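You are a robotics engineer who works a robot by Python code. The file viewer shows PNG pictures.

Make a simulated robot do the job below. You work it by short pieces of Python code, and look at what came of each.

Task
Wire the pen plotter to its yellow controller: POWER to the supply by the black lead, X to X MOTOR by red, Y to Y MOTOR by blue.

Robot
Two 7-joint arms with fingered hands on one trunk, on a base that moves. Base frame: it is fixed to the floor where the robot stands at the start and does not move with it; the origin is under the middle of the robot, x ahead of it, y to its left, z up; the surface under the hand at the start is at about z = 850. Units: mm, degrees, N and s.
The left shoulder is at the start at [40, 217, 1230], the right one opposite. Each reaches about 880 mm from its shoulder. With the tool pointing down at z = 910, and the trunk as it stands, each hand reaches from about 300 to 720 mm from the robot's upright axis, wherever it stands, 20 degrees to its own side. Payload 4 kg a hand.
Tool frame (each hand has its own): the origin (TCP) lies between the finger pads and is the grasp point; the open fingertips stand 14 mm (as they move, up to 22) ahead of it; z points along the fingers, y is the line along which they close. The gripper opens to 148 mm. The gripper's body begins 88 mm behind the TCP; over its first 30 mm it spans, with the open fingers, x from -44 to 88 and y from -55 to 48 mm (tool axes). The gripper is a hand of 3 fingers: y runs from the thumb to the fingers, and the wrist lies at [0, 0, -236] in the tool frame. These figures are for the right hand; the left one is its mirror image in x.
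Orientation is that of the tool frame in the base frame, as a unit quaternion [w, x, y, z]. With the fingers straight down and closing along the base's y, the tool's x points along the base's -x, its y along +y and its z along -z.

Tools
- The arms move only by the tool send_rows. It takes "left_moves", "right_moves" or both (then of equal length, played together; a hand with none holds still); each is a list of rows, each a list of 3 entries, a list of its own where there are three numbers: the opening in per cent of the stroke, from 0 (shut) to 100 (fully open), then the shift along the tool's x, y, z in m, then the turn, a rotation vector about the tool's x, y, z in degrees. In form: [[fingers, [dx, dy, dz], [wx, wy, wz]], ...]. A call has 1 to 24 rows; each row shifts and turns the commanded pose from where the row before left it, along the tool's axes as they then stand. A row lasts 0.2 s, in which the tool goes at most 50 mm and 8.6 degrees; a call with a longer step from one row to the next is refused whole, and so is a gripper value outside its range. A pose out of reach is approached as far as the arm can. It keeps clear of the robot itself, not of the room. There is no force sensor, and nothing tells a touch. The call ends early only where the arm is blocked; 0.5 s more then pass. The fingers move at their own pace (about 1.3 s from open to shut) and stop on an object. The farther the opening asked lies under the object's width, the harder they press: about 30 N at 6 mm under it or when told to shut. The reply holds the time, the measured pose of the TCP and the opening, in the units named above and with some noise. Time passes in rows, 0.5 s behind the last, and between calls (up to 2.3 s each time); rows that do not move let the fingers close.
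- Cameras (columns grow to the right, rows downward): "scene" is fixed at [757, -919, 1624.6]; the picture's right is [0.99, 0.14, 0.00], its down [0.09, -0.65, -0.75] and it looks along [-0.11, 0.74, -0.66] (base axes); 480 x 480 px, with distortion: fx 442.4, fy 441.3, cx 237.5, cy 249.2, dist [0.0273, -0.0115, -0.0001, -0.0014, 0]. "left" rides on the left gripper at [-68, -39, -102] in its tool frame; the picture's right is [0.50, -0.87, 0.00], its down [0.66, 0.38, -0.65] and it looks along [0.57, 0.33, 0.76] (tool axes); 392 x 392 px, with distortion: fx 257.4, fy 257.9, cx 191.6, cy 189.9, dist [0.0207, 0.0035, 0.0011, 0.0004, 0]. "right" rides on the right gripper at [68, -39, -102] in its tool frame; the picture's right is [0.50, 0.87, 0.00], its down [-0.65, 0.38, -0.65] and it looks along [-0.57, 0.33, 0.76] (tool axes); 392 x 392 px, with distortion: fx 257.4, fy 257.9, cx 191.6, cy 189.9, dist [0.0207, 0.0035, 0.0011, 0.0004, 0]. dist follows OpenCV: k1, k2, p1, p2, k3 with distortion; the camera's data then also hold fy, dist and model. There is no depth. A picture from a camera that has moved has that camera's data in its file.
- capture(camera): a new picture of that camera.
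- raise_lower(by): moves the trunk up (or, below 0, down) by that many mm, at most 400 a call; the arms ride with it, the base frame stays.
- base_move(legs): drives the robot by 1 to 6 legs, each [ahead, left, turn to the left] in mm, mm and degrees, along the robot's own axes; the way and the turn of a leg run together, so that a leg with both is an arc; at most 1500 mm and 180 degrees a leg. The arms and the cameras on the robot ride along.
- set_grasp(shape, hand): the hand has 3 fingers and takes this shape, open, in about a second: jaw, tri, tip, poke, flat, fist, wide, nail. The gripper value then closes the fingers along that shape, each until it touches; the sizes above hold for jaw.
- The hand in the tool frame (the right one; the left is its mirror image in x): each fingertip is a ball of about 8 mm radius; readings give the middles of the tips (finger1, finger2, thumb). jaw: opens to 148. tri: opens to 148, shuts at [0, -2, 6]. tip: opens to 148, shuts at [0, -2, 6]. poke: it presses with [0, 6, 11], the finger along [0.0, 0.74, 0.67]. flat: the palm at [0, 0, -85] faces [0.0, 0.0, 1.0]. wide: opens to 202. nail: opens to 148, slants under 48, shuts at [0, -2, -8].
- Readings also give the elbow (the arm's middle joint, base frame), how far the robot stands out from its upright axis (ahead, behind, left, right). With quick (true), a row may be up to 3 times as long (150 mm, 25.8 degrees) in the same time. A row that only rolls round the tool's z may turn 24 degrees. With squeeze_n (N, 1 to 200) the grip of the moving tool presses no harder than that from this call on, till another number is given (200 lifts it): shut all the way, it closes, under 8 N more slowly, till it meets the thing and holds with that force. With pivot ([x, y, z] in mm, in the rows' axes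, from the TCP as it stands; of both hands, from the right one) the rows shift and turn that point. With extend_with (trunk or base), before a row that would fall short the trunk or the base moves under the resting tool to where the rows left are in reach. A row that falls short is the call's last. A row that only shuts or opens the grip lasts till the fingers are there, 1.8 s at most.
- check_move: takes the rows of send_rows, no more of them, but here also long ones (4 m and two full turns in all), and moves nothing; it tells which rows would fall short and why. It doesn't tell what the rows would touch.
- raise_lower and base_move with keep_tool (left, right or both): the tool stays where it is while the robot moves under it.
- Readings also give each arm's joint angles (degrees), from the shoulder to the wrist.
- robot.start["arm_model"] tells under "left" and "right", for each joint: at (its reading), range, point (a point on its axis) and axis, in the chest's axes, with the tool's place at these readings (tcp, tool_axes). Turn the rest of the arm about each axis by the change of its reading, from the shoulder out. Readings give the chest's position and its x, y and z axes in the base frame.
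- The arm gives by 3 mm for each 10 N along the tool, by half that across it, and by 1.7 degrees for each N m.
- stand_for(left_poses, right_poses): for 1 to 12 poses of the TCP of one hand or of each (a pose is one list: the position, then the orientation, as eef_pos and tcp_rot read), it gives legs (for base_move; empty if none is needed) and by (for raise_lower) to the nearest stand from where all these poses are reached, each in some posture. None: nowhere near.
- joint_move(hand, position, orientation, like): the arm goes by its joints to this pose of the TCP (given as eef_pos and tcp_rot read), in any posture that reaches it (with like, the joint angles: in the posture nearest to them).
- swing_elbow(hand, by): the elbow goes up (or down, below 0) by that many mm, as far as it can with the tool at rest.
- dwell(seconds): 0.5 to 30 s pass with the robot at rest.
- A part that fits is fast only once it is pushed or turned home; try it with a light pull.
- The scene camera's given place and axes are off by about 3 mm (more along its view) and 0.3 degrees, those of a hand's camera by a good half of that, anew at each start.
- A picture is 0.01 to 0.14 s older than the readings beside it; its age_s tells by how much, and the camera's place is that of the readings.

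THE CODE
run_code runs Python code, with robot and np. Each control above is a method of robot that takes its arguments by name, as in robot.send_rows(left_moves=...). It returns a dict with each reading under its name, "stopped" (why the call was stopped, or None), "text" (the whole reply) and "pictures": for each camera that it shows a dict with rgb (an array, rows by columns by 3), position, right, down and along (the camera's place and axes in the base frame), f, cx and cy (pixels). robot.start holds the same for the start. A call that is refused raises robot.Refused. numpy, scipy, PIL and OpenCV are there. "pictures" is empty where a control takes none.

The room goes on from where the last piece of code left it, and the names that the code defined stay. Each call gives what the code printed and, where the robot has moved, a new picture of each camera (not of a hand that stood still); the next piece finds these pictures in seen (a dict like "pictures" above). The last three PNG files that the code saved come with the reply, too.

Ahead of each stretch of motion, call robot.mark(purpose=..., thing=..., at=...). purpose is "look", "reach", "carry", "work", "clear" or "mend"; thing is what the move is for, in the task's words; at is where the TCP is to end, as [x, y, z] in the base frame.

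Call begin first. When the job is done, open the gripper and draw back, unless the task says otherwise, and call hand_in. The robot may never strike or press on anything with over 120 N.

Request:
begin()

```text
The code runs in /workdir/runs/start0.
time_s: 0.0
left_eef_pos: [452.1, -22.1, 1173.6]
left_tcp_rot: [-0.001, -0.001, 1.0, -0.001]
left_width: 147.8
left_shape: jaw
left_fingertips: [[-71.0, 40.2, 5.6], [71.5, 41.0, 5.6], [-0.5, -81.8, 6.6]]
left_joint angles: [116.0, 9.6, -92.8, 89.0, -101.2, 112.2, -47.3]
left_elbow: [368.5, 248.4, 1388.0]
right_eef_pos: [391.8, -442.9, 1180.3]
right_tcp_rot: [0.0, 0.001, 1.0, 0.001]
right_width: 148.0
right_shape: jaw
right_fingertips: [[70.9, 41.5, 5.6], [-71.0, 41.3, 6.1], [0.0, -81.9, 5.6]]
right_joint angles: [-15.9, 120.8, 23.6, 102.6, -94.2, 106.8, 78.9]
right_elbow: [119.6, -523.6, 1412.4]
trunk travel left (down, up): [-400.0, 106.0]
robot x, y, heading: [0.8, -0.5, 0.1]
stands out: [547.0, 276.0, 303.0, 605.0]
chest position: [4.9, -2.8, 1230.2]
chest axes: [[1.0, 0.0, -0.0039], [0.0, 1.0, 0.0019], [0.0039, -0.0019, 1.0]]
at 0 s; pictures: scene, right, left
```

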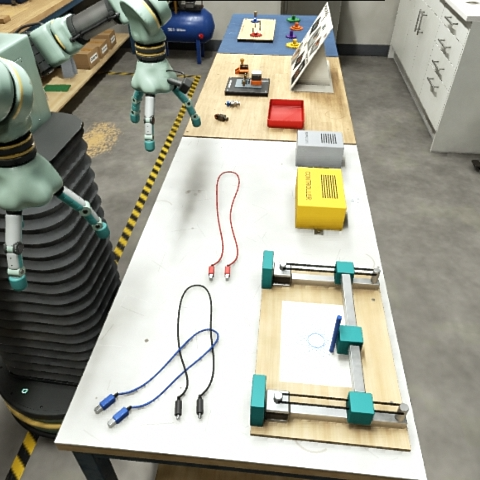

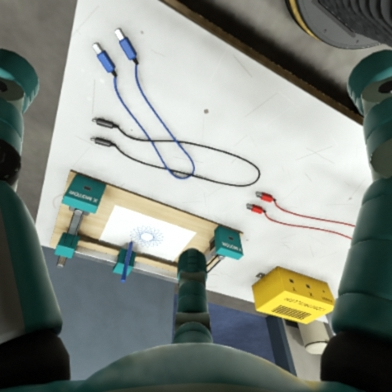

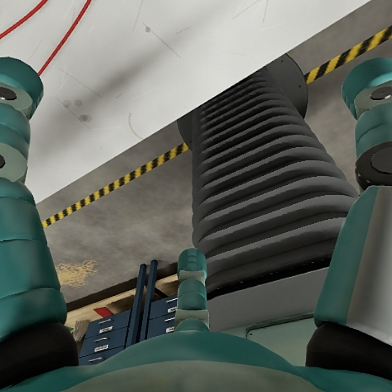

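```python
from PIL import Image
import cv2, os
print(robot.start.keys())
S=robot.start
for k,v in S.items():
    if k not in('pictures',): print(k, str(v)[:1500])
P=S['pictures']
for k,v in P.items():
    print(k,{a:(b if a!='rgb' else b.shape) for a,b in v.items()})
def up(img,name,box=None,s=3):
    im=Image.fromarray(img)
    if box: im=im.crop(box)
    im=im.resize((int(im.width*s),int(im.height*s)),Image.BICUBIC); im.save(name)
up(P['scene']['rgb'],'s.png',s=2.5)
up(P['right']['rgb'],'r.png',s=3)
```

```text
dict_keys(['stopped', 'text', 'time_s', 'left_eef_pos', 'left_tcp_rot', 'left_width', 'left_shape', 'left_fingertips', 'left_joint angles', 'left_elbow', 'right_eef_pos', 'right_tcp_rot', 'right_width', 'right_shape', 'right_fingertips', 'right_joint angles', 'right_elbow', 'trunk travel left (down, up)', 'robot x, y, heading', 'stands out', 'chest position', 'chest axes', 'pictures', 'arm_model'])
stopped None
text time_s: 0.0
left_eef_pos: [452.1, -22.1, 1173.6]
left_tcp_rot: [-0.001, -0.001, 1.0, -0.001]
left_width: 147.8
left_shape: jaw
left_fingertips: [[-71.0, 40.2, 5.6], [71.5, 41.0, 5.6], [-0.5, -81.8, 6.6]]
left_joint angles: [116.0, 9.6, -92.8, 89.0, -101.2, 112.2, -47.3]
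left_elbow: [368.5, 248.4, 1388.0]
right_eef_pos: [391.8, -442.9, 1180.3]
right_tcp_rot: [0.0, 0.001, 1.0, 0.001]
right_width: 148.0
right_shape: jaw
right_fingertips: [[70.9, 41.5, 5.6], [-71.0, 41.3, 6.1], [0.0, -81.9, 5.6]]
right_joint angles: [-15.9, 120.8, 23.6, 102.6, -94.2, 106.8, 78.9]
right_elbow: [119.6, -523.6, 1412.4]
trunk travel left (down, up): [-400.0, 106.0]
robot x, y, heading: [0.8, -0.5, 0.1]
stands out: [547.0, 276.0, 303.0, 605.0]
chest position: [4.9, -2.8, 1230.2]
chest axes: [[1.0, 0.0, -0.0039], [0.0, 1.0, 0.0019], [0.0039, -0.0019, 1.0]]
time_s 0.0
left_eef_pos [452.1, -22.1, 1173.6]
left_tcp_rot [-0.001, -0.001, 1.0, -0.001]
left_width 147.8
left_shape jaw
left_fingertips [[-71.0, 40.2, 5.6], [71.5, 41.0, 5.6], [-0.5, -81.8, 6.6]]
left_joint angles [116.0, 9.6, -92.8, 89.0, -101.2, 112.2, -47.3]
left_elbow [368.5, 248.4, 1388.0]
right_eef_pos [391.8, -442.9, 1180.3]
right_tcp_rot [0.0, 0.001, 1.0, 0.001]
right_width 148.0
right_shape jaw
right_fingertips [[70.9, 41.5, 5.6], [-71.0, 41.3, 6.1], [0.0, -81.9, 5.6]]
right_joint angles [-15.9, 120.8, 23.6, 102.6, -94.2, 106.8, 78.9]
right_elbow [119.6, -523.6, 1412.4]
trunk travel left (down, up) [-400.0, 106.0]
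robot x, y, heading [0.8, -0.5, 0.1]
stands out [547.0, 276.0, 303.0, 605.0]
chest position [4.9, -2.8, 1230.2]
chest axes [[1.0, 0.0, -0.0039], [0.0, 1.0, 0.0019], [0.0039, -0.0019, 1.0]]
arm_model {'left': {'at': [116.01, 9.58, -92.83, 89.0, -101.21, 112.23, -47.33], 'range': [[-66.0, 170.0], [-23.0, 147.0], [-147.0, 147.0], [2.0, 144.0], [-164.0, 164.0], [-164.0, 164.0], [-172.0, 172.0]], 'point': [[35.2, 148.8, 0.7], [35.2, 218.9, 0.5], [132.1, 237.2, 48.3], [363.4, 250.4, 160.6], [406.4, 168.7, 177.1], [441.6, -16.8, 184.4], [442.0, -17.0, 129.4]], 'axis': [[0.0, -1.0, 0.0019], [-0.4421, 0.0017, 0.897], [-0.8845, -0.1672, -0.4356], [0.4342, 0.0469, -0.8996], [-0.1864, 0.9817, -0.0387], [0.5823, 0.6398, 0.5016], [-0.0067, 0.004, 1.0]], 'slides': [False, False, False, False, False, False, False], 'tcp': [443.2, -17.7, -51.3], 'tool_axes': [[-1.0, -0.002, -0.0067], [-0.0019, 1.0, -0.004], [0.0067, -0.004, -1.0]]}, 'right': {'at': [-15.86, 120.83, 23.57, 102.56, -94.2, 106.82, 78.89], 'range': [[-66.0, 170.0], [-23.0, 147.0], [-147.0, 147.0], [2.0, 144.0], [-164.0, 164.0], [-164.0, 164.0], [-172.0, 172.0]], 'point': [[35.2, -144.1, 1.2], [35.2, -214.2, 1.4], [50.3, -308.2, 55.6], [115.0, -521.3, 184.7], [207.3, -510.8, 197.5], [381.5, -437.7, 192.4], [381.9, -437.9, 137.4]], 'axis': [[0.0, -1.0, 0.0019], [-0.963, 0.0005, 0.2696], [0.1382, -0.8577, 0.4952], [-0.1728, 0.4715, 0.8648], [0.9218, 0.3867, -0.0266], [0.1724, 0.848, -0.5012], [0.0084, -0.0029, -1.0]], 'slides': [False, False, False, False, False, False, False], 'tcp': [383.4, -438.4, -43.2], 'tool_axes': [[-1.0, 0.0015, -0.0084], [0.0015, 1.0, -0.0029], [0.0084, -0.0029, -1.0]]}}
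scene {'position': array([ 757. , -919. , 1624.6]), 'right': array([0.9897, 0.1434, 0.    ]), 'down': array([ 0.0948, -0.654 , -0.7505]), 'along': array([-0.1077,  0.7428, -0.6608]), 'f': 442.4, 'cx': 237.5, 'cy': 249.2, 'fy': 441.3, 'dist': array([ 0.0273, -0.0115, -0.0001, -0.0014,  0.    ]), 'model': 'radial', 'age_s': 0.092, 'rgb': (480, 480, 3)}
right {'position': array([ 325.6, -480.7, 1281.9]), 'right': array([-4.983e-01,  8.670e-01,  1.000e-04]), 'down': array([0.6555, 0.3767, 0.6546]), 'along': array([ 0.5675,  0.3263, -0.756 ]), 'f': 257.4, 'cx': 191.6, 'cy': 189.9, 'fy': 257.9, 'dist': array([0.0207, 0.0035, 0.0011, 0.0004, 0.    ]), 'model': 'radial', 'age_s': 0.088, 'rgb': (392, 392, 3)}
left {'position': array([ 521.6,  -60. , 1274.5]), 'right': array([-4.975e-01, -8.675e-01,  4.000e-04]), 'down': array([-0.6567,  0.377 ,  0.6532]), 'along': array([-0.5668,  0.3248, -0.7572]), 'f': 257.4, 'cx': 191.6, 'cy': 189.9, 'fy': 257.9, 'dist': array([0.0207, 0.0035, 0.0011, 0.0004, 0.    ]), 'model': 'radial', 'age_s': 0.076, 'rgb': (392, 392, 3)}
at 0 s; pictures: s.png, r.png
```

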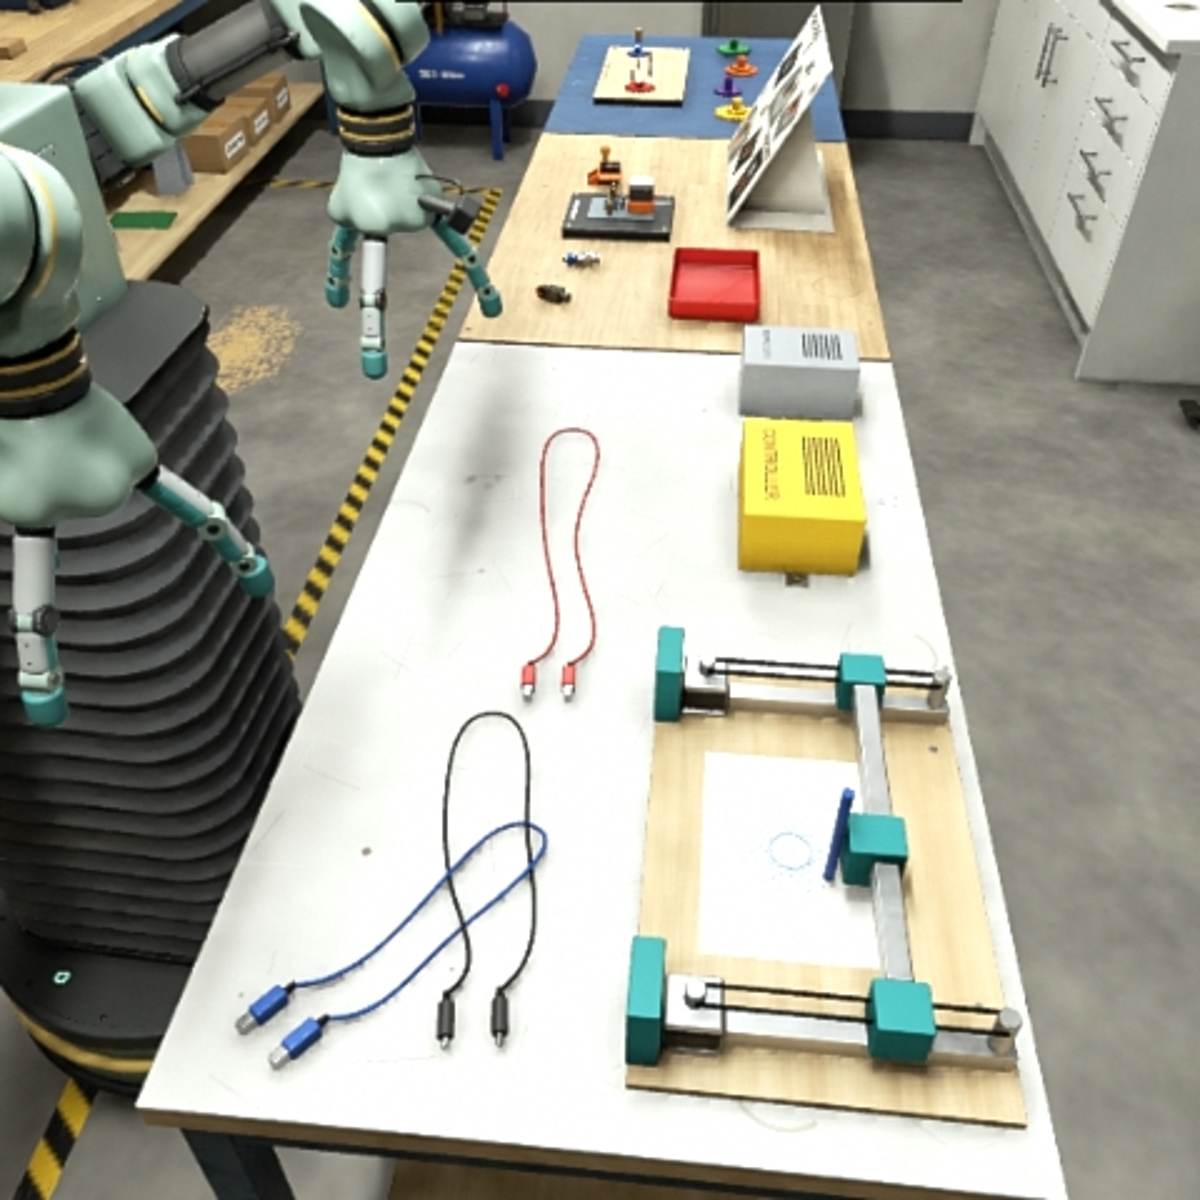

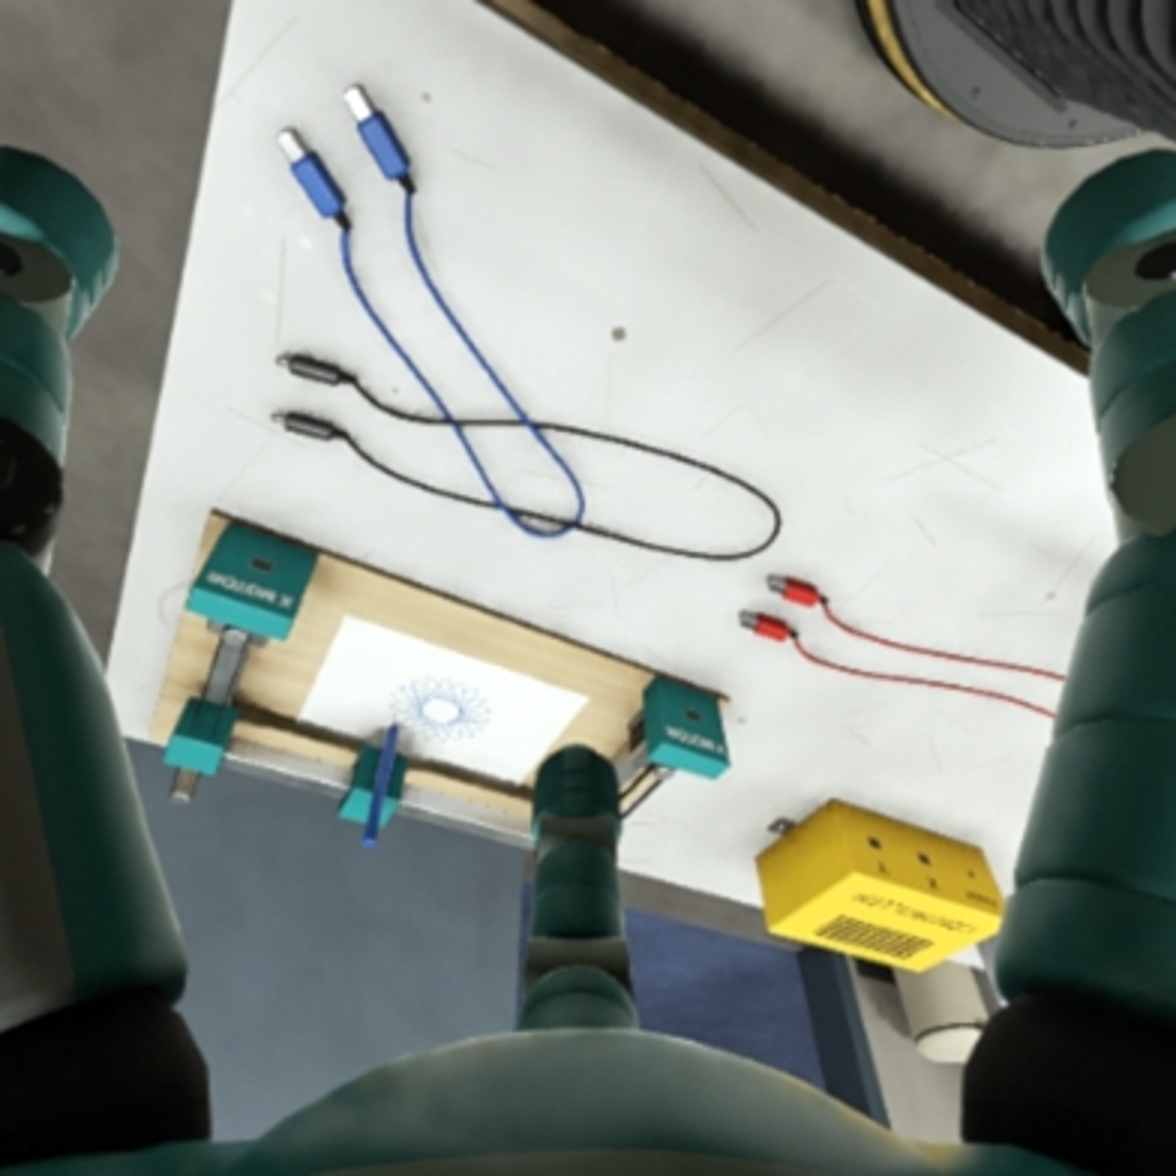

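```python
from scipy.spatial.transform import Rotation as Rot
def cap(cam,n=6):
    ps=[robot.capture(camera=cam)['pictures'][cam] for _ in range(n)]
    p=dict(ps[-1]); p['rgb']=np.clip(np.mean([q['rgb'].astype(float) for q in ps],0)+.5,0,255).astype(np.uint8)
    for k in('position','right','down','along'): p[k]=np.mean([q[k] for q in ps],0)
    return p
def Kof(p): return np.array([[p['f'],0,p['cx']],[0,p['fy'],p['cy']],[0,0,1.]])
def Rof(p):
    M=np.array([p['right'],p['down'],p['along']],float); u,s,vt=np.linalg.svd(M); return u@vt
def ray(p,uv):
    n=cv2.undistortPoints(np.array([[uv]],float),Kof(p),np.array(p['dist'],float))[0,0]
    d=Rof(p).T@np.array([n[0],n[1],1]); return np.array(p['position'],float),d/np.linalg.norm(d)
def onz(p,uv,z):
    o,d=ray(p,uv); return o+d*(z-o[2])/d[2]
def onplane(p,uv,pt,n):
    o,d=ray(p,uv); n=np.array(n,float); return o+d*((np.array(pt)-o)@n)/(d@n)
def proj(p,X):
    X=np.atleast_2d(np.array(X,float)); c=(X-p['position'])@Rof(p).T
    return cv2.projectPoints(c,np.zeros(3),np.zeros(3),Kof(p),np.array(p['dist'],float))[0][:,0]
def tri(*obs):
    A=np.zeros((3,3));b=np.zeros(3);rs=[]
    for p,uv in obs:
        o,d=ray(p,uv);M=np.eye(3)-np.outer(d,d);A+=M;b+=M@o;rs.append((o,M))
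    X=np.linalg.solve(A,b); return X,[round(float(np.linalg.norm(M@(X-o))),1) for o,M in rs]
from PIL import ImageDraw
def zoom(p,box,name,s=None,grid=10,marks=None,gamma=1):
    img=p['rgb']
    if gamma!=1: img=(255*(img/255.)**gamma).astype(np.uint8)
    x0,y0,x1,y1=box
    if s is None: s=max(1,int(1000/max(x1-x0,y1-y0)))
    im=Image.fromarray(img).crop(box).resize(((x1-x0)*s,(y1-y0)*s),Image.BICUBIC)
    d=ImageDraw.Draw(im)
    if grid:
        for x in range((x0//grid+1)*grid,x1,grid):
            X=(x-x0+.5)*s; d.line([X,0,X,8],fill=(255,0,255)); d.text((X-8,10),str(x),fill=(255,0,255))
            for y in range((y0//grid+1)*grid,y1,grid):
                Y=(y-y0+.5)*s; d.point([X,Y],fill=(255,0,255)); d.point([X+1,Y],fill=(255,0,255));d.point([X,Y+1],fill=(255,0,255));d.point([X+1,Y+1],fill=(255,0,255))
        for y in range((y0//grid+1)*grid,y1,grid):
            Y=(y-y0+.5)*s; d.line([0,Y,8,Y],fill=(255,0,255)); d.text((10,Y-5),str(y),fill=(255,0,255))
    if marks is not None:
        for u,v in marks:
            X=(u-x0+.5)*s;Y=(v-y0+.5)*s; d.line([X-5,Y,X+5,Y],fill=(0,255,0)); d.line([X,Y-5,X,Y+5],fill=(0,255,0))
    im.save(name); return im
np.set_printoptions(precision=2,suppress=True)
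s0=cap('scene',10); r0=cap('right',10); l0=cap('left',4)
zoom(r0,(200,215,345,345),'a.png',gamma=.8)
zoom(r0,(45,100,135,225),'b.png',gamma=.8)
zoom(r0,(80,15,160,90),'c.png')
```

```text
at 0 s; pictures: a.png, b.png, c.png
```

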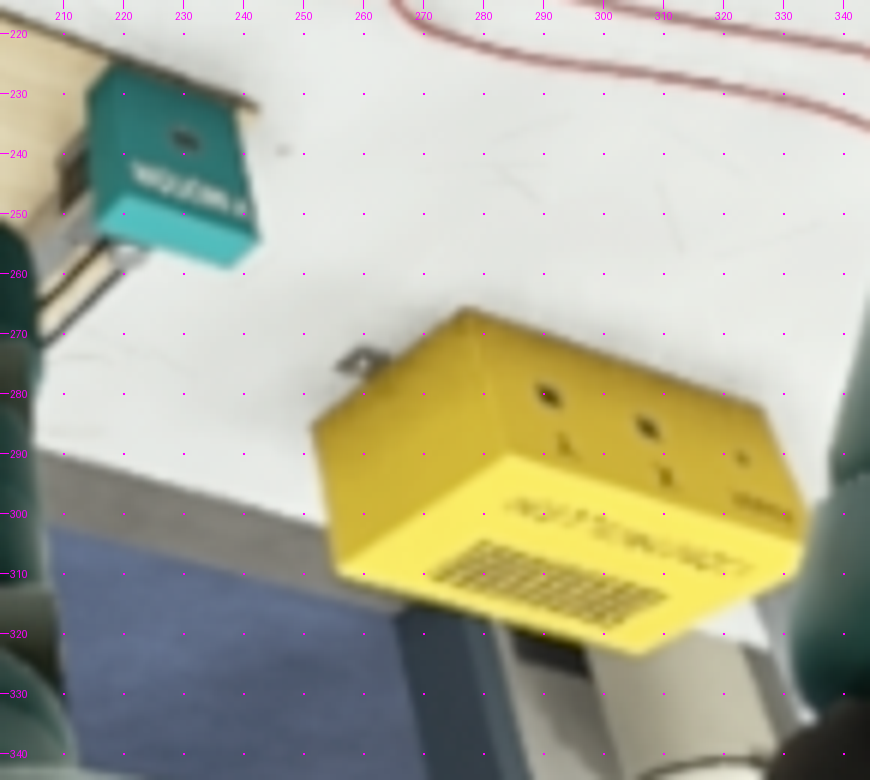

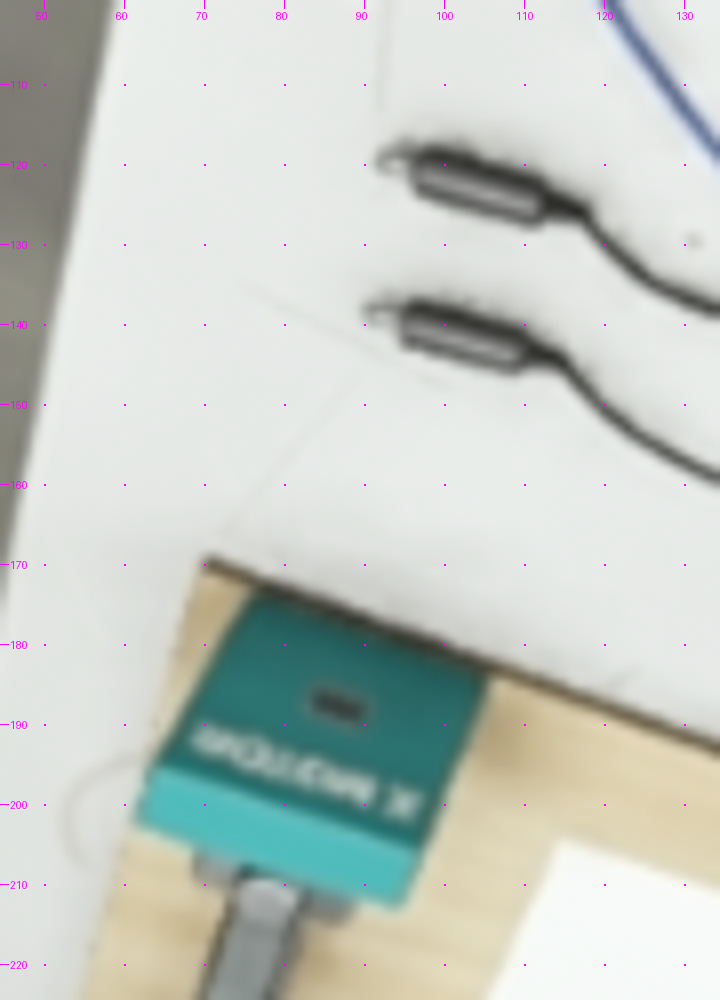

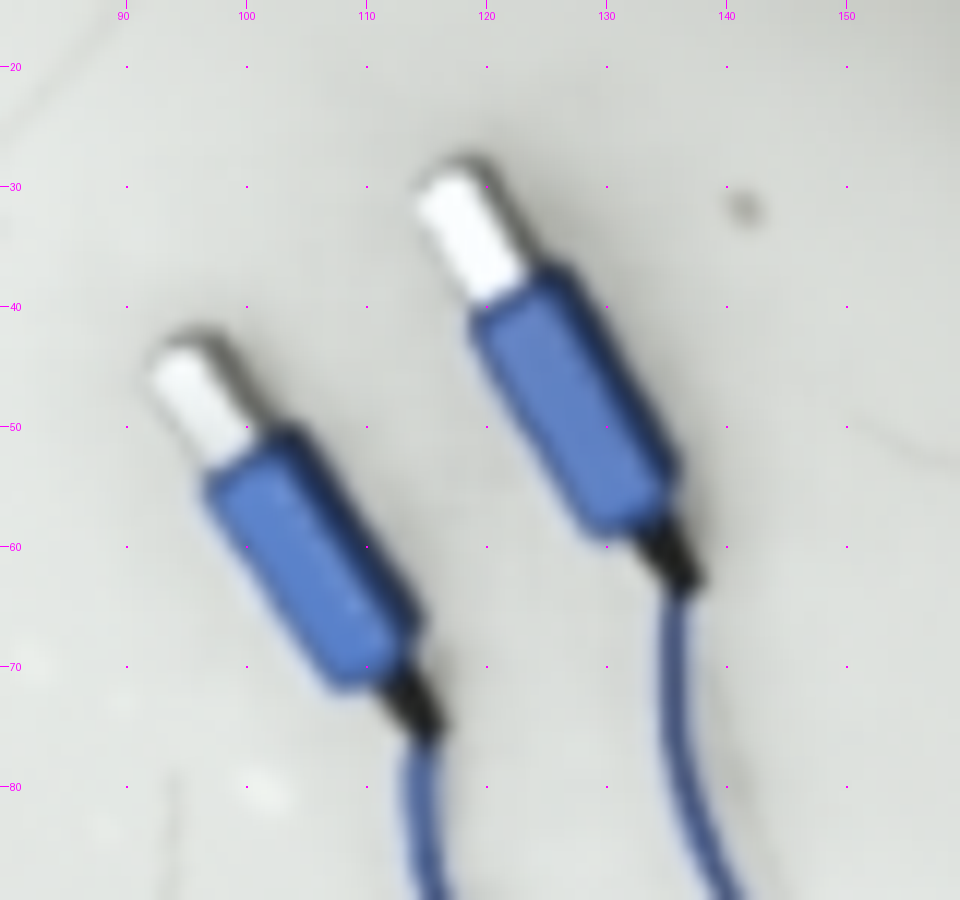

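```python
zoom(s0,(85,375,225,440),'a.png',s=9)
zoom(s0,(195,240,300,300),'b.png',s=10)
zoom(s0,(280,120,360,245),'c.png',s=9)
```

```text
at 0 s; pictures: a.png, b.png, c.png
```

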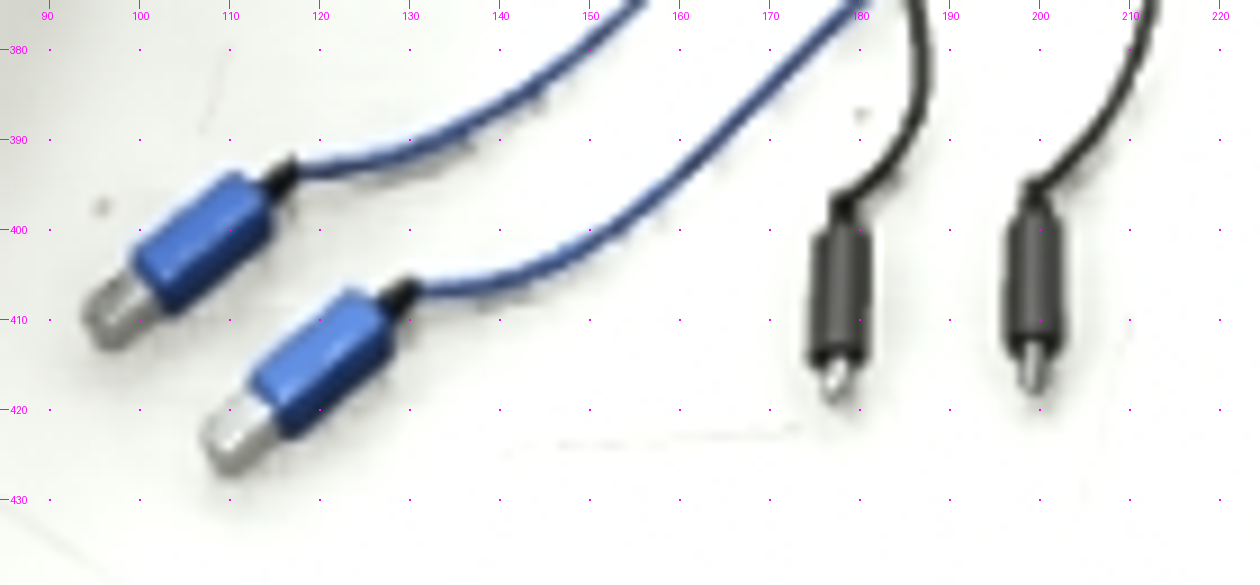

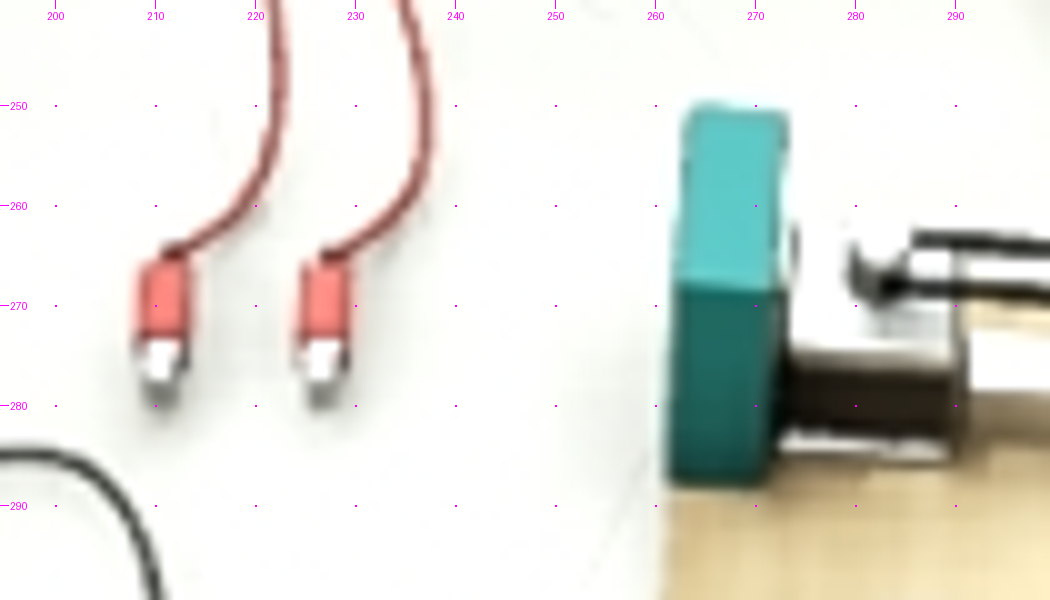

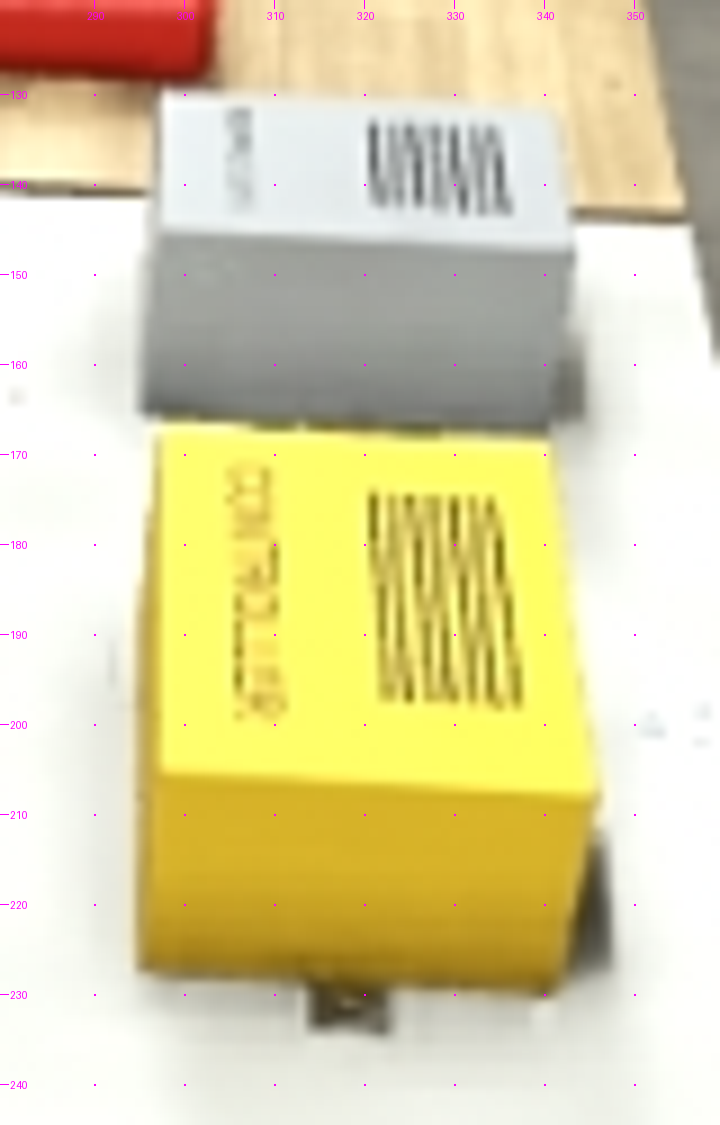

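```python
zoom(r0,(235,180,290,225),'a.png',gamma=1,s=20)
zoom(r0,(130,120,215,190),'b.png',gamma=1,s=12)
zoom(s0,(165,315,230,385),'c.png',gamma=1,s=14)
def T(name,a,b):
    X,e=tri((s0,a),(r0,b)); print(name,X,e); return X
T('spot',(146.5,340.5),(205.7,111))
T('spot2',(95.8,397.5),(141.5,32))
T('blue1 relief end',(117,393.5),(136.5,63.5))
T('blue2 relief end',(130.5,406.5),(115.3,75.5))
T('black1 relief',(178,396.5),(117.5,125.7))
T('black2 relief',(199.3,395),(115,144.5))
T('ctrl top front right',(297.3,205.3),(284.5,290))
T('ctrl top back right',(346,207.8),(255.5,309.5))
T('ctrl top back left',(340.5,168.3),(306,323.5))
T('ctrl top front left',(297.2,166.7),(334.5,305))
T('ctrl bot front right',(295,227.5),(277,265.7))
T('Ymot top front right',(262,267.8),(220.5,247))
T('Ymot top front left',(263.3,249.8),(243,254))
T('Ymot top back left',(273.3,250.5),(237.5,259))
T('Ymot bot front right',(261,288),(218,224.5))
```

```text
spot [ 479.65 -364.33  845.3 ] [1.9, 1.9]
spot2 [ 424.44 -508.68  846.16] [1.9, 1.9]
blue1 relief end [ 464.79 -499.14  854.4 ] [2.1, 2.1]
blue2 relief end [ 498.55 -521.31  853.63] [1.7, 1.7]
black1 relief [ 580.67 -489.12  852.9 ] [1.0, 1.0]
black2 relief [ 620.28 -480.32  853.09] [1.1, 1.1]
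ctrl top front right [776.81  68.51 926.41] [1.3, 1.3]
ctrl top back right [905.81  73.16 927.64] [1.0, 1.0]
ctrl top back left [896.48 270.01 930.2 ] [0.3, 0.3]
ctrl top front left [768.28 256.27 928.97] [3.1, 3.1]
ctrl bot front right [777.24  67.01 851.6 ] [1.7, 1.7]
Ymot top front right [ 707.74 -186.53  924.95] [1.3, 1.3]
Ymot top front left [ 704.36 -125.28  924.95] [0.4, 0.4]
Ymot top back left [ 728.18 -123.23  923.85] [0.3, 0.3]
Ymot bot front right [ 707.86 -186.81  858.17] [1.1, 1.1]
at 0 s; pictures: a.png, b.png, c.png
```

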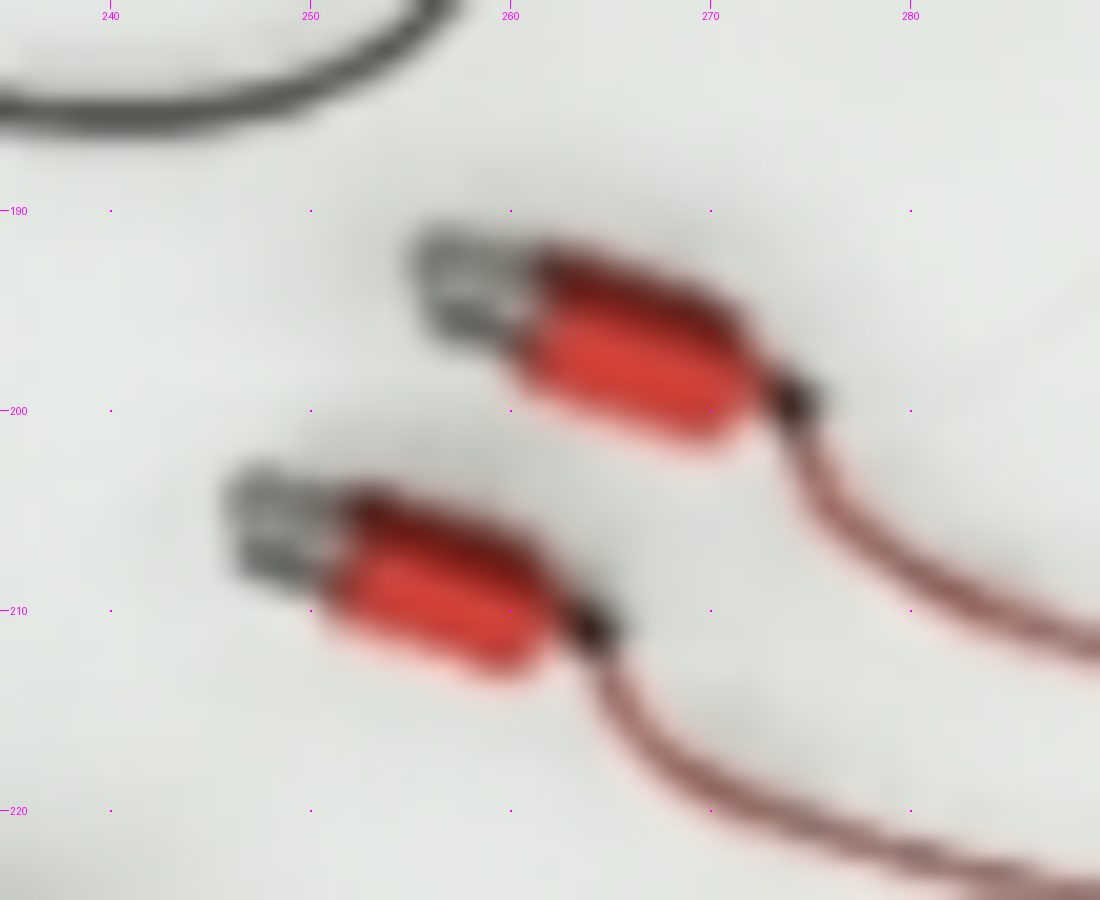

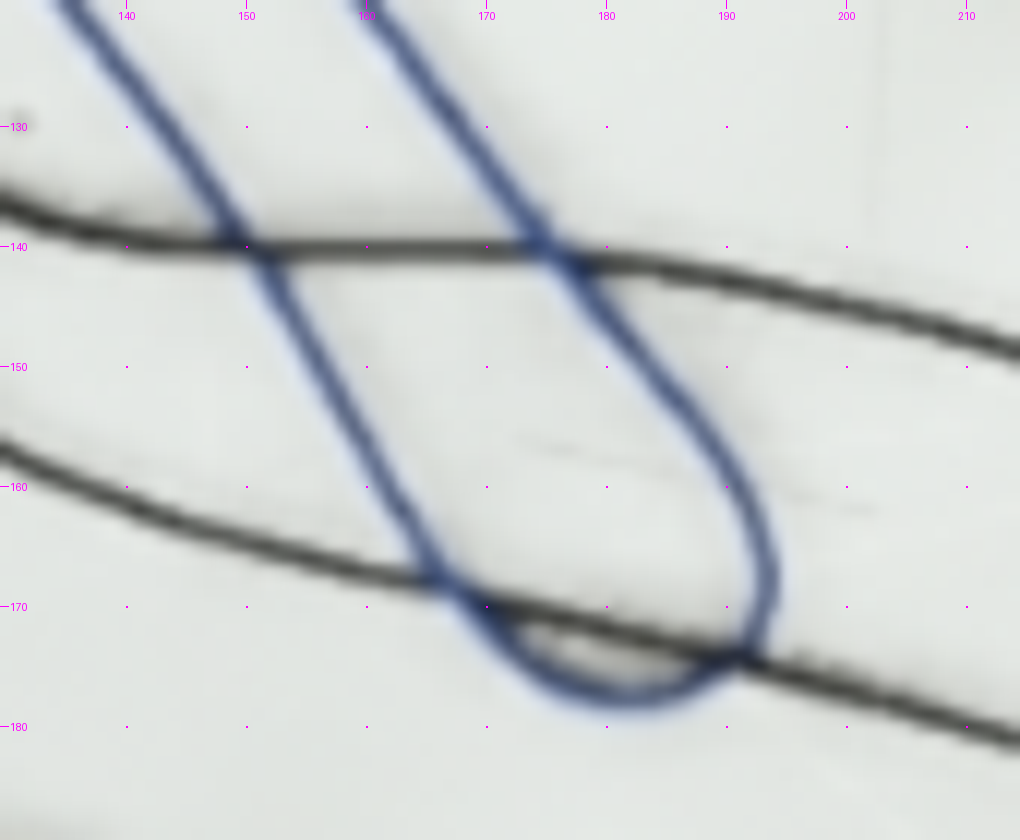

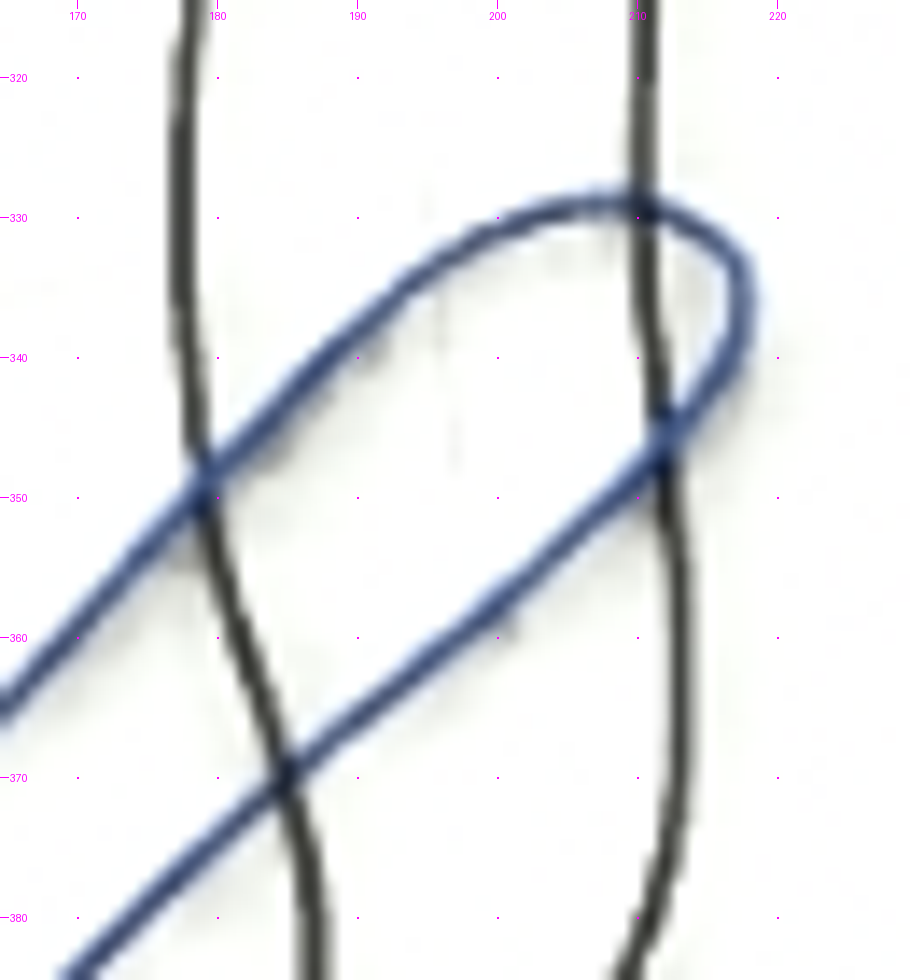

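```python
def rect(p,o,ex,ey,w,h,res,gamma=1):
    # picture of the plane through o, columns along ex, rows along ey (mm), centred on o
    us=(np.arange(int(w/res))+.5)*res-w/2; vs=(np.arange(int(h/res))+.5)*res-h/2
    U,V=np.meshgrid(us,vs); X=np.array(o,float)+U[...,None]*np.array(ex,float)+V[...,None]*np.array(ey,float)
    c=(X-p['position'])@Rof(p).T; x=c[...,0]/c[...,2]; y=c[...,1]/c[...,2]; k=p['dist']; r2=x*x+y*y
    f=1+k[0]*r2+k[1]*r2*r2+k[4]*r2**3
    xd=x*f+2*k[2]*x*y+k[3]*(r2+2*x*x); yd=y*f+k[2]*(r2+2*y*y)+2*k[3]*x*y
    u=xd*p['f']+p['cx']; v=yd*p['fy']+p['cy']; bad=(c[...,2]<=0)|(r2>2.5); u[bad]=-9; v[bad]=-9
    im=cv2.remap(p['rgb'],u.astype(np.float32),v.astype(np.float32),cv2.INTER_CUBIC)
    if gamma!=1: im=(255*(im/255.)**gamma).astype(np.uint8)
    return im
def topview(p,cx,cy,z,w,h,res,grid=50,gamma=1):
    # columns: -y, rows: -x (robot at the bottom)
    im=Image.fromarray(rect(p,[cx,cy,z],[0,-1,0],[-1,0,0],w,h,res,gamma)); d=ImageDraw.Draw(im)
    for y in np.arange(np.ceil((cy-w/2)/grid)*grid,cy+w/2,grid):
        u=(cy-y+w/2)/res; d.text((u-8,2),'%d'%y,fill=(255,0,255))
        for x in np.arange(np.ceil((cx-h/2)/grid)*grid,cx+h/2,grid):
            v=(cx-x+h/2)/res; d.line([u-2,v,u+2,v],fill=(255,0,255)); d.line([u,v-2,u,v+2],fill=(255,0,255))
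    for x in np.arange(np.ceil((cx-h/2)/grid)*grid,cx+h/2,grid):
        d.text((2,(cx-x+h/2)/res-5),'%d'%x,fill=(255,0,255))
    return im
topview(s0,650,-50,849,1300,800,1).save('a.png')
print('table', [onz(s0,u,848) for u in [(55,443),(183,137),(424,470),(357,145)]])
def face(p,o,yaw,w,h,res,gamma=1,grid=10):
    a=np.radians(yaw); ex=np.array([np.sin(a),-np.cos(a),0])
    im=Image.fromarray(rect(p,o,ex,[0,0,-1],w,h,res,gamma)); d=ImageDraw.Draw(im)
    if grid:
      for i in np.arange(-int(w/2/grid)*grid,w/2,grid):
        d.text(((i+w/2)/res-6,2),'%d'%i,fill=(255,0,255))
        for j in np.arange(-int(h/2/grid)*grid,h/2,grid):
            u=(i+w/2)/res;v=(j+h/2)/res; d.rectangle([u-1,v-1,u,v],fill=(255,0,255))
      for j in np.arange(-int(h/2/grid)*grid,h/2,grid): d.text((2,(j+h/2)/res-5),'%d'%-j,fill=(255,0,255))
    return im
def cat(ims,name,horiz=True):
    if horiz:
        o=Image.new('RGB',(sum(i.width for i in ims),max(i.height for i in ims))); x=0
        for i in ims: o.paste(i,(x,0)); x+=i.width
    else:
        o=Image.new('RGB',(max(i.width for i in ims),sum(i.height for i in ims))); x=0
        for i in ims: o.paste(i,(0,x)); x+=i.height
    o.save(name); return o
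n=[np.cos(np.radians(2.7)),np.sin(np.radians(2.7)),0]
for nm,uv,pt in [('Y',(290.7,280.3),[777,68,0]),('X',(307.3,285.7),[777,68,0]),('P',(323,290.7),[777,68,0]),('YM',(230,237.7),[707.7,-186.5,0]),('XM',(86.6,187.5),[707.7,-186.5,0])]:
    print(nm,onplane(r0,uv,pt,n))
a=face(r0,[772,165,888],2.7,220,100,.2)
b=face(r0,[706,-156,890],2.7,100,100,.2); c=face(r0,[720,-460,890],2.7,100,100,.2)
cat([a,cat([b,c],'t.jpg')],'b.png',False)
cat([topview(r0,540,-520,855,200,220,.35,20),topview(s0,540,-520,855,200,220,.35,20)],'c.png')
```

```text
table [array([ 387.02, -604.68,  848.  ]), array([339.05, 551.78, 848.  ]), array([1022.88, -559.57,  848.  ]), array([976.51, 581.75, 848.  ])]
Y [775.23 105.49 889.3 ]
X [772.31 167.47 889.69]
P [769.41 228.88 889.63]
YM [ 706.24 -155.49  888.64]
XM [ 722.31 -496.23  886.09]
at 0 s; pictures: a.png, b.png, c.png
```

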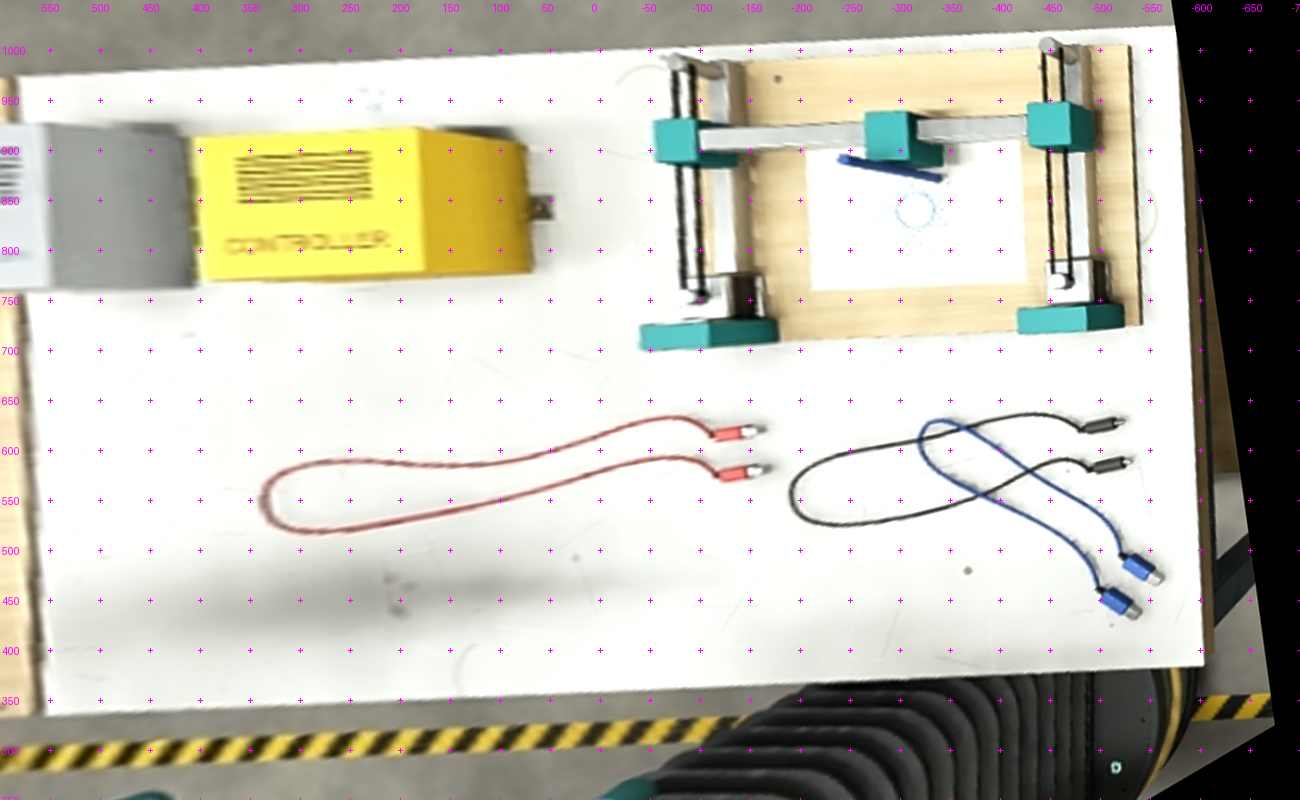

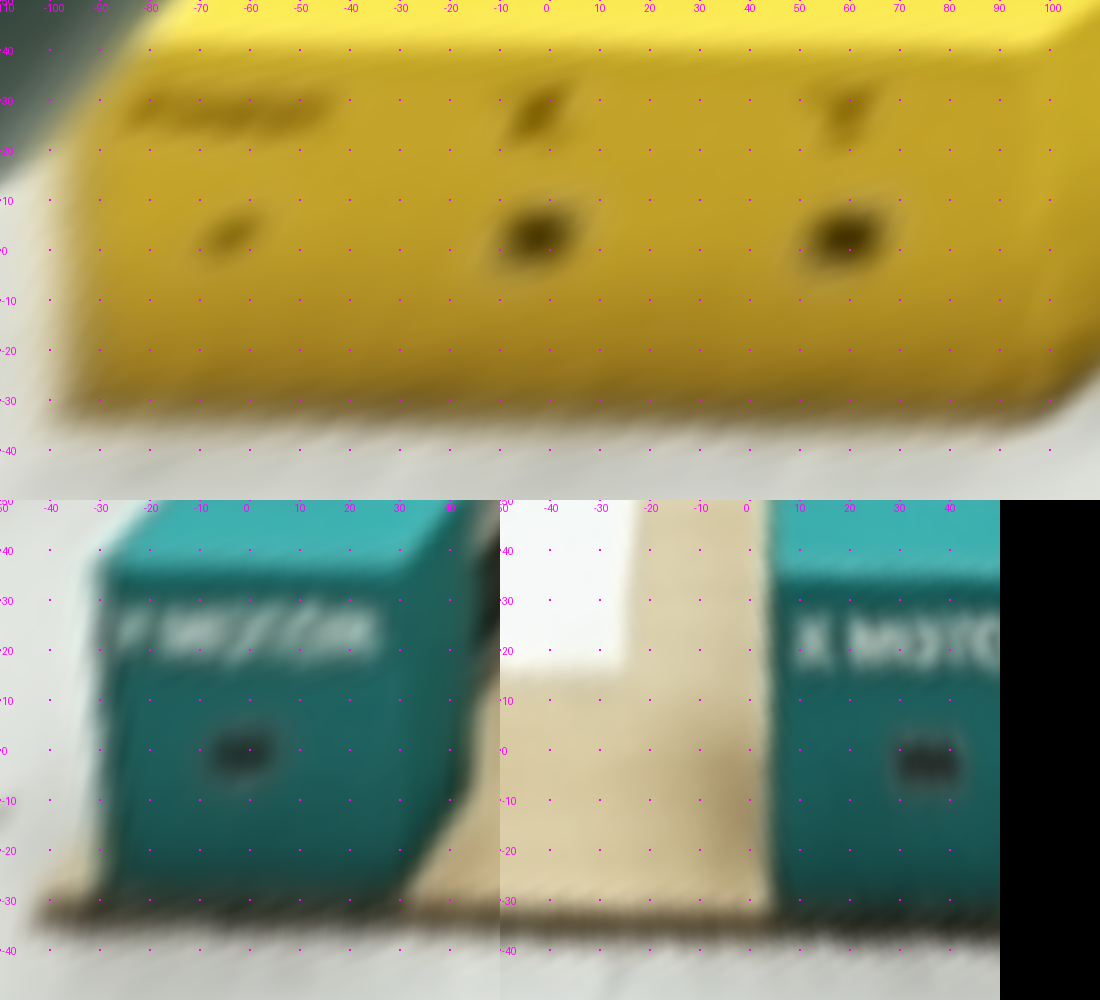

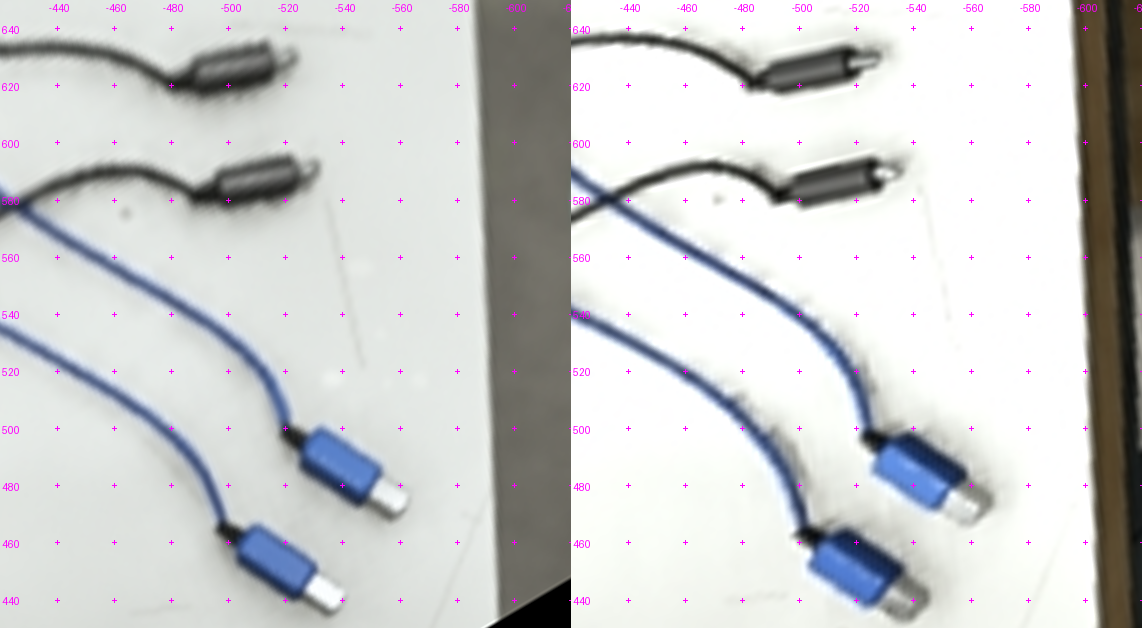

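```python
rs=[robot.capture(camera='right') for _ in range(8)]
print(rs[0].keys()); print(rs[0]['text'])
print(np.array([r['pictures']['right']['position'] for r in rs]))
print(np.array([r['pictures']['right']['along'] for r in rs])*100)
AM=S['arm_model']
def fk(hand,q):
    m=AM[hand]; R=np.eye(3); t=np.zeros(3); pts=[]
    for i in range(7):
        a=np.array(m['axis'][i]); a=a/np.linalg.norm(a); p=np.array(m['point'][i])
        pts.append(R@p+t)
        Ri=Rot.from_rotvec(a*np.radians(q[i]-m['at'][i])).as_matrix()
        t=t+R@(p-Ri@p); R=R@Ri
    return R@np.array(m['tcp'])+t, R@np.array(m['tool_axes']).T, np.array(pts)
from scipy.optimize import least_squares
def ik(hand,p,R,q0,chest=(5,-3,1230)):
    rg=np.array(AM[hand]['range']); p=np.array(p,float)-np.array(chest); q0=np.array(q0,float)
    def f(q):
        t,Q,_=fk(hand,q); return np.r_[t-p,200*Rot.from_matrix(Q@R.T).as_rotvec(),.02*(q-q0)]
    r=least_squares(f,np.clip(q0,rg[:,0]+3.1,rg[:,1]-3.1),bounds=(rg[:,0]+3,rg[:,1]-3))
    return r.x,np.linalg.norm(r.fun[:6]),fk(hand,r.x)[2][3]+chest
def Rg(yaw,th):
    a=np.radians(yaw);t=np.radians(th); f=np.array([np.cos(a),np.sin(a),0]);u=np.array([0,0,1.])
    z=np.sin(t)*f-np.cos(t)*u; y=-(np.cos(t)*f+np.sin(t)*u); return np.array([np.cross(y,z),y,z]).T
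q=S['right_joint angles']
for nm,p,yaw,ch in [('bk1',(584,-503,868),-78,(5,-3,1230)),('bk1',(584,-503,868),-78,(45,-3,1130)),('mid',(650,-300,980),-40,(45,0,1130)),('sup',(738,465,900),2.4,(45,450,1130)),('bk2',(650,-210,868),-95,(45,300,1130)),('pow',(748,229,900),2.4,(45,300,1130)),('red',(615,-120,868),-80,(45,300,1130)),('X',(750,167,900),2.4,(45,300,1130)),('red',(575,-120,868),-80,(45,300,1130)),('XM',(700,-496,900),2.4,(45,-100,1130)),('blue',(494,-532,868),-122,(45,-100,1130)),('YM',(685,-155,900),2.4,(45,-100,1130))]:
    q,e,el=ik('right',p,Rg(yaw,50),q,ch); print(nm,q.round(),round(e,1),el.round())
```

```text
dict_keys(['stopped', 'text', 'taken', 'pictures'])
taken
[[ 325.6 -480.7 1281.9]
 [ 325.6 -480.7 1281.9]
 [ 325.6 -480.7 1281.9]
 [ 325.6 -480.7 1281.9]
 [ 325.6 -480.7 1281.9]
 [ 325.6 -480.7 1281.9]
 [ 325.6 -480.7 1281.9]
 [ 325.6 -480.7 1281.9]]
[[ 56.75  32.63 -75.6 ]
 [ 56.75  32.63 -75.6 ]
 [ 56.75  32.63 -75.6 ]
 [ 56.75  32.63 -75.6 ]
 [ 56.75  32.63 -75.6 ]
 [ 56.75  32.63 -75.6 ]
 [ 56.75  32.63 -75.6 ]
 [ 56.75  32.63 -75.6 ]]
bk1 [ -63.  144.   11.   96. -131.   53.  133.] 92.8 [ 319. -427. 1342.]
bk1 [ -63.  144.   21.   97. -135.   80.  120.] 18.8 [ 361. -423. 1245.]
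mid [ -63.  144.   51.  110. -153.   95.   90.] 11.8 [ 364. -410. 1257.]
sup [ -63.  144.   48.  112. -150.   33.   94.] 184.0 [ 364.   40. 1255.]
bk2 [ -63.  144.   24.   84. -121.   76.  116.] 73.1 [ 362. -119. 1246.]
pow [ -63.  144.   44.  107. -151.   33.   94.] 133.9 [ 364. -112. 1253.]
red [ -63.  144.   31.  100. -135.   85.  118.] 54.7 [ 363. -116. 1248.]
X [ -63.  144.   41.  104. -152.   33.   94.] 99.1 [ 364. -113. 1252.]
red [ -63.  144.   30.  105. -138.   90.  121.] 39.4 [ 363. -116. 1248.]
XM [ -62.  132.   26.   94. -161.   22.   96.] 0.0 [ 315. -579. 1227.]
blue [ -63.  144.   29.   97. -114.  103.  134.] 45.8 [ 363. -517. 1247.]
YM [ -63.  144.   46.  115. -155.   40.   96.] 117.1 [ 364. -511. 1254.]
at 0 s; pictures: none, as the robot has not moved
```

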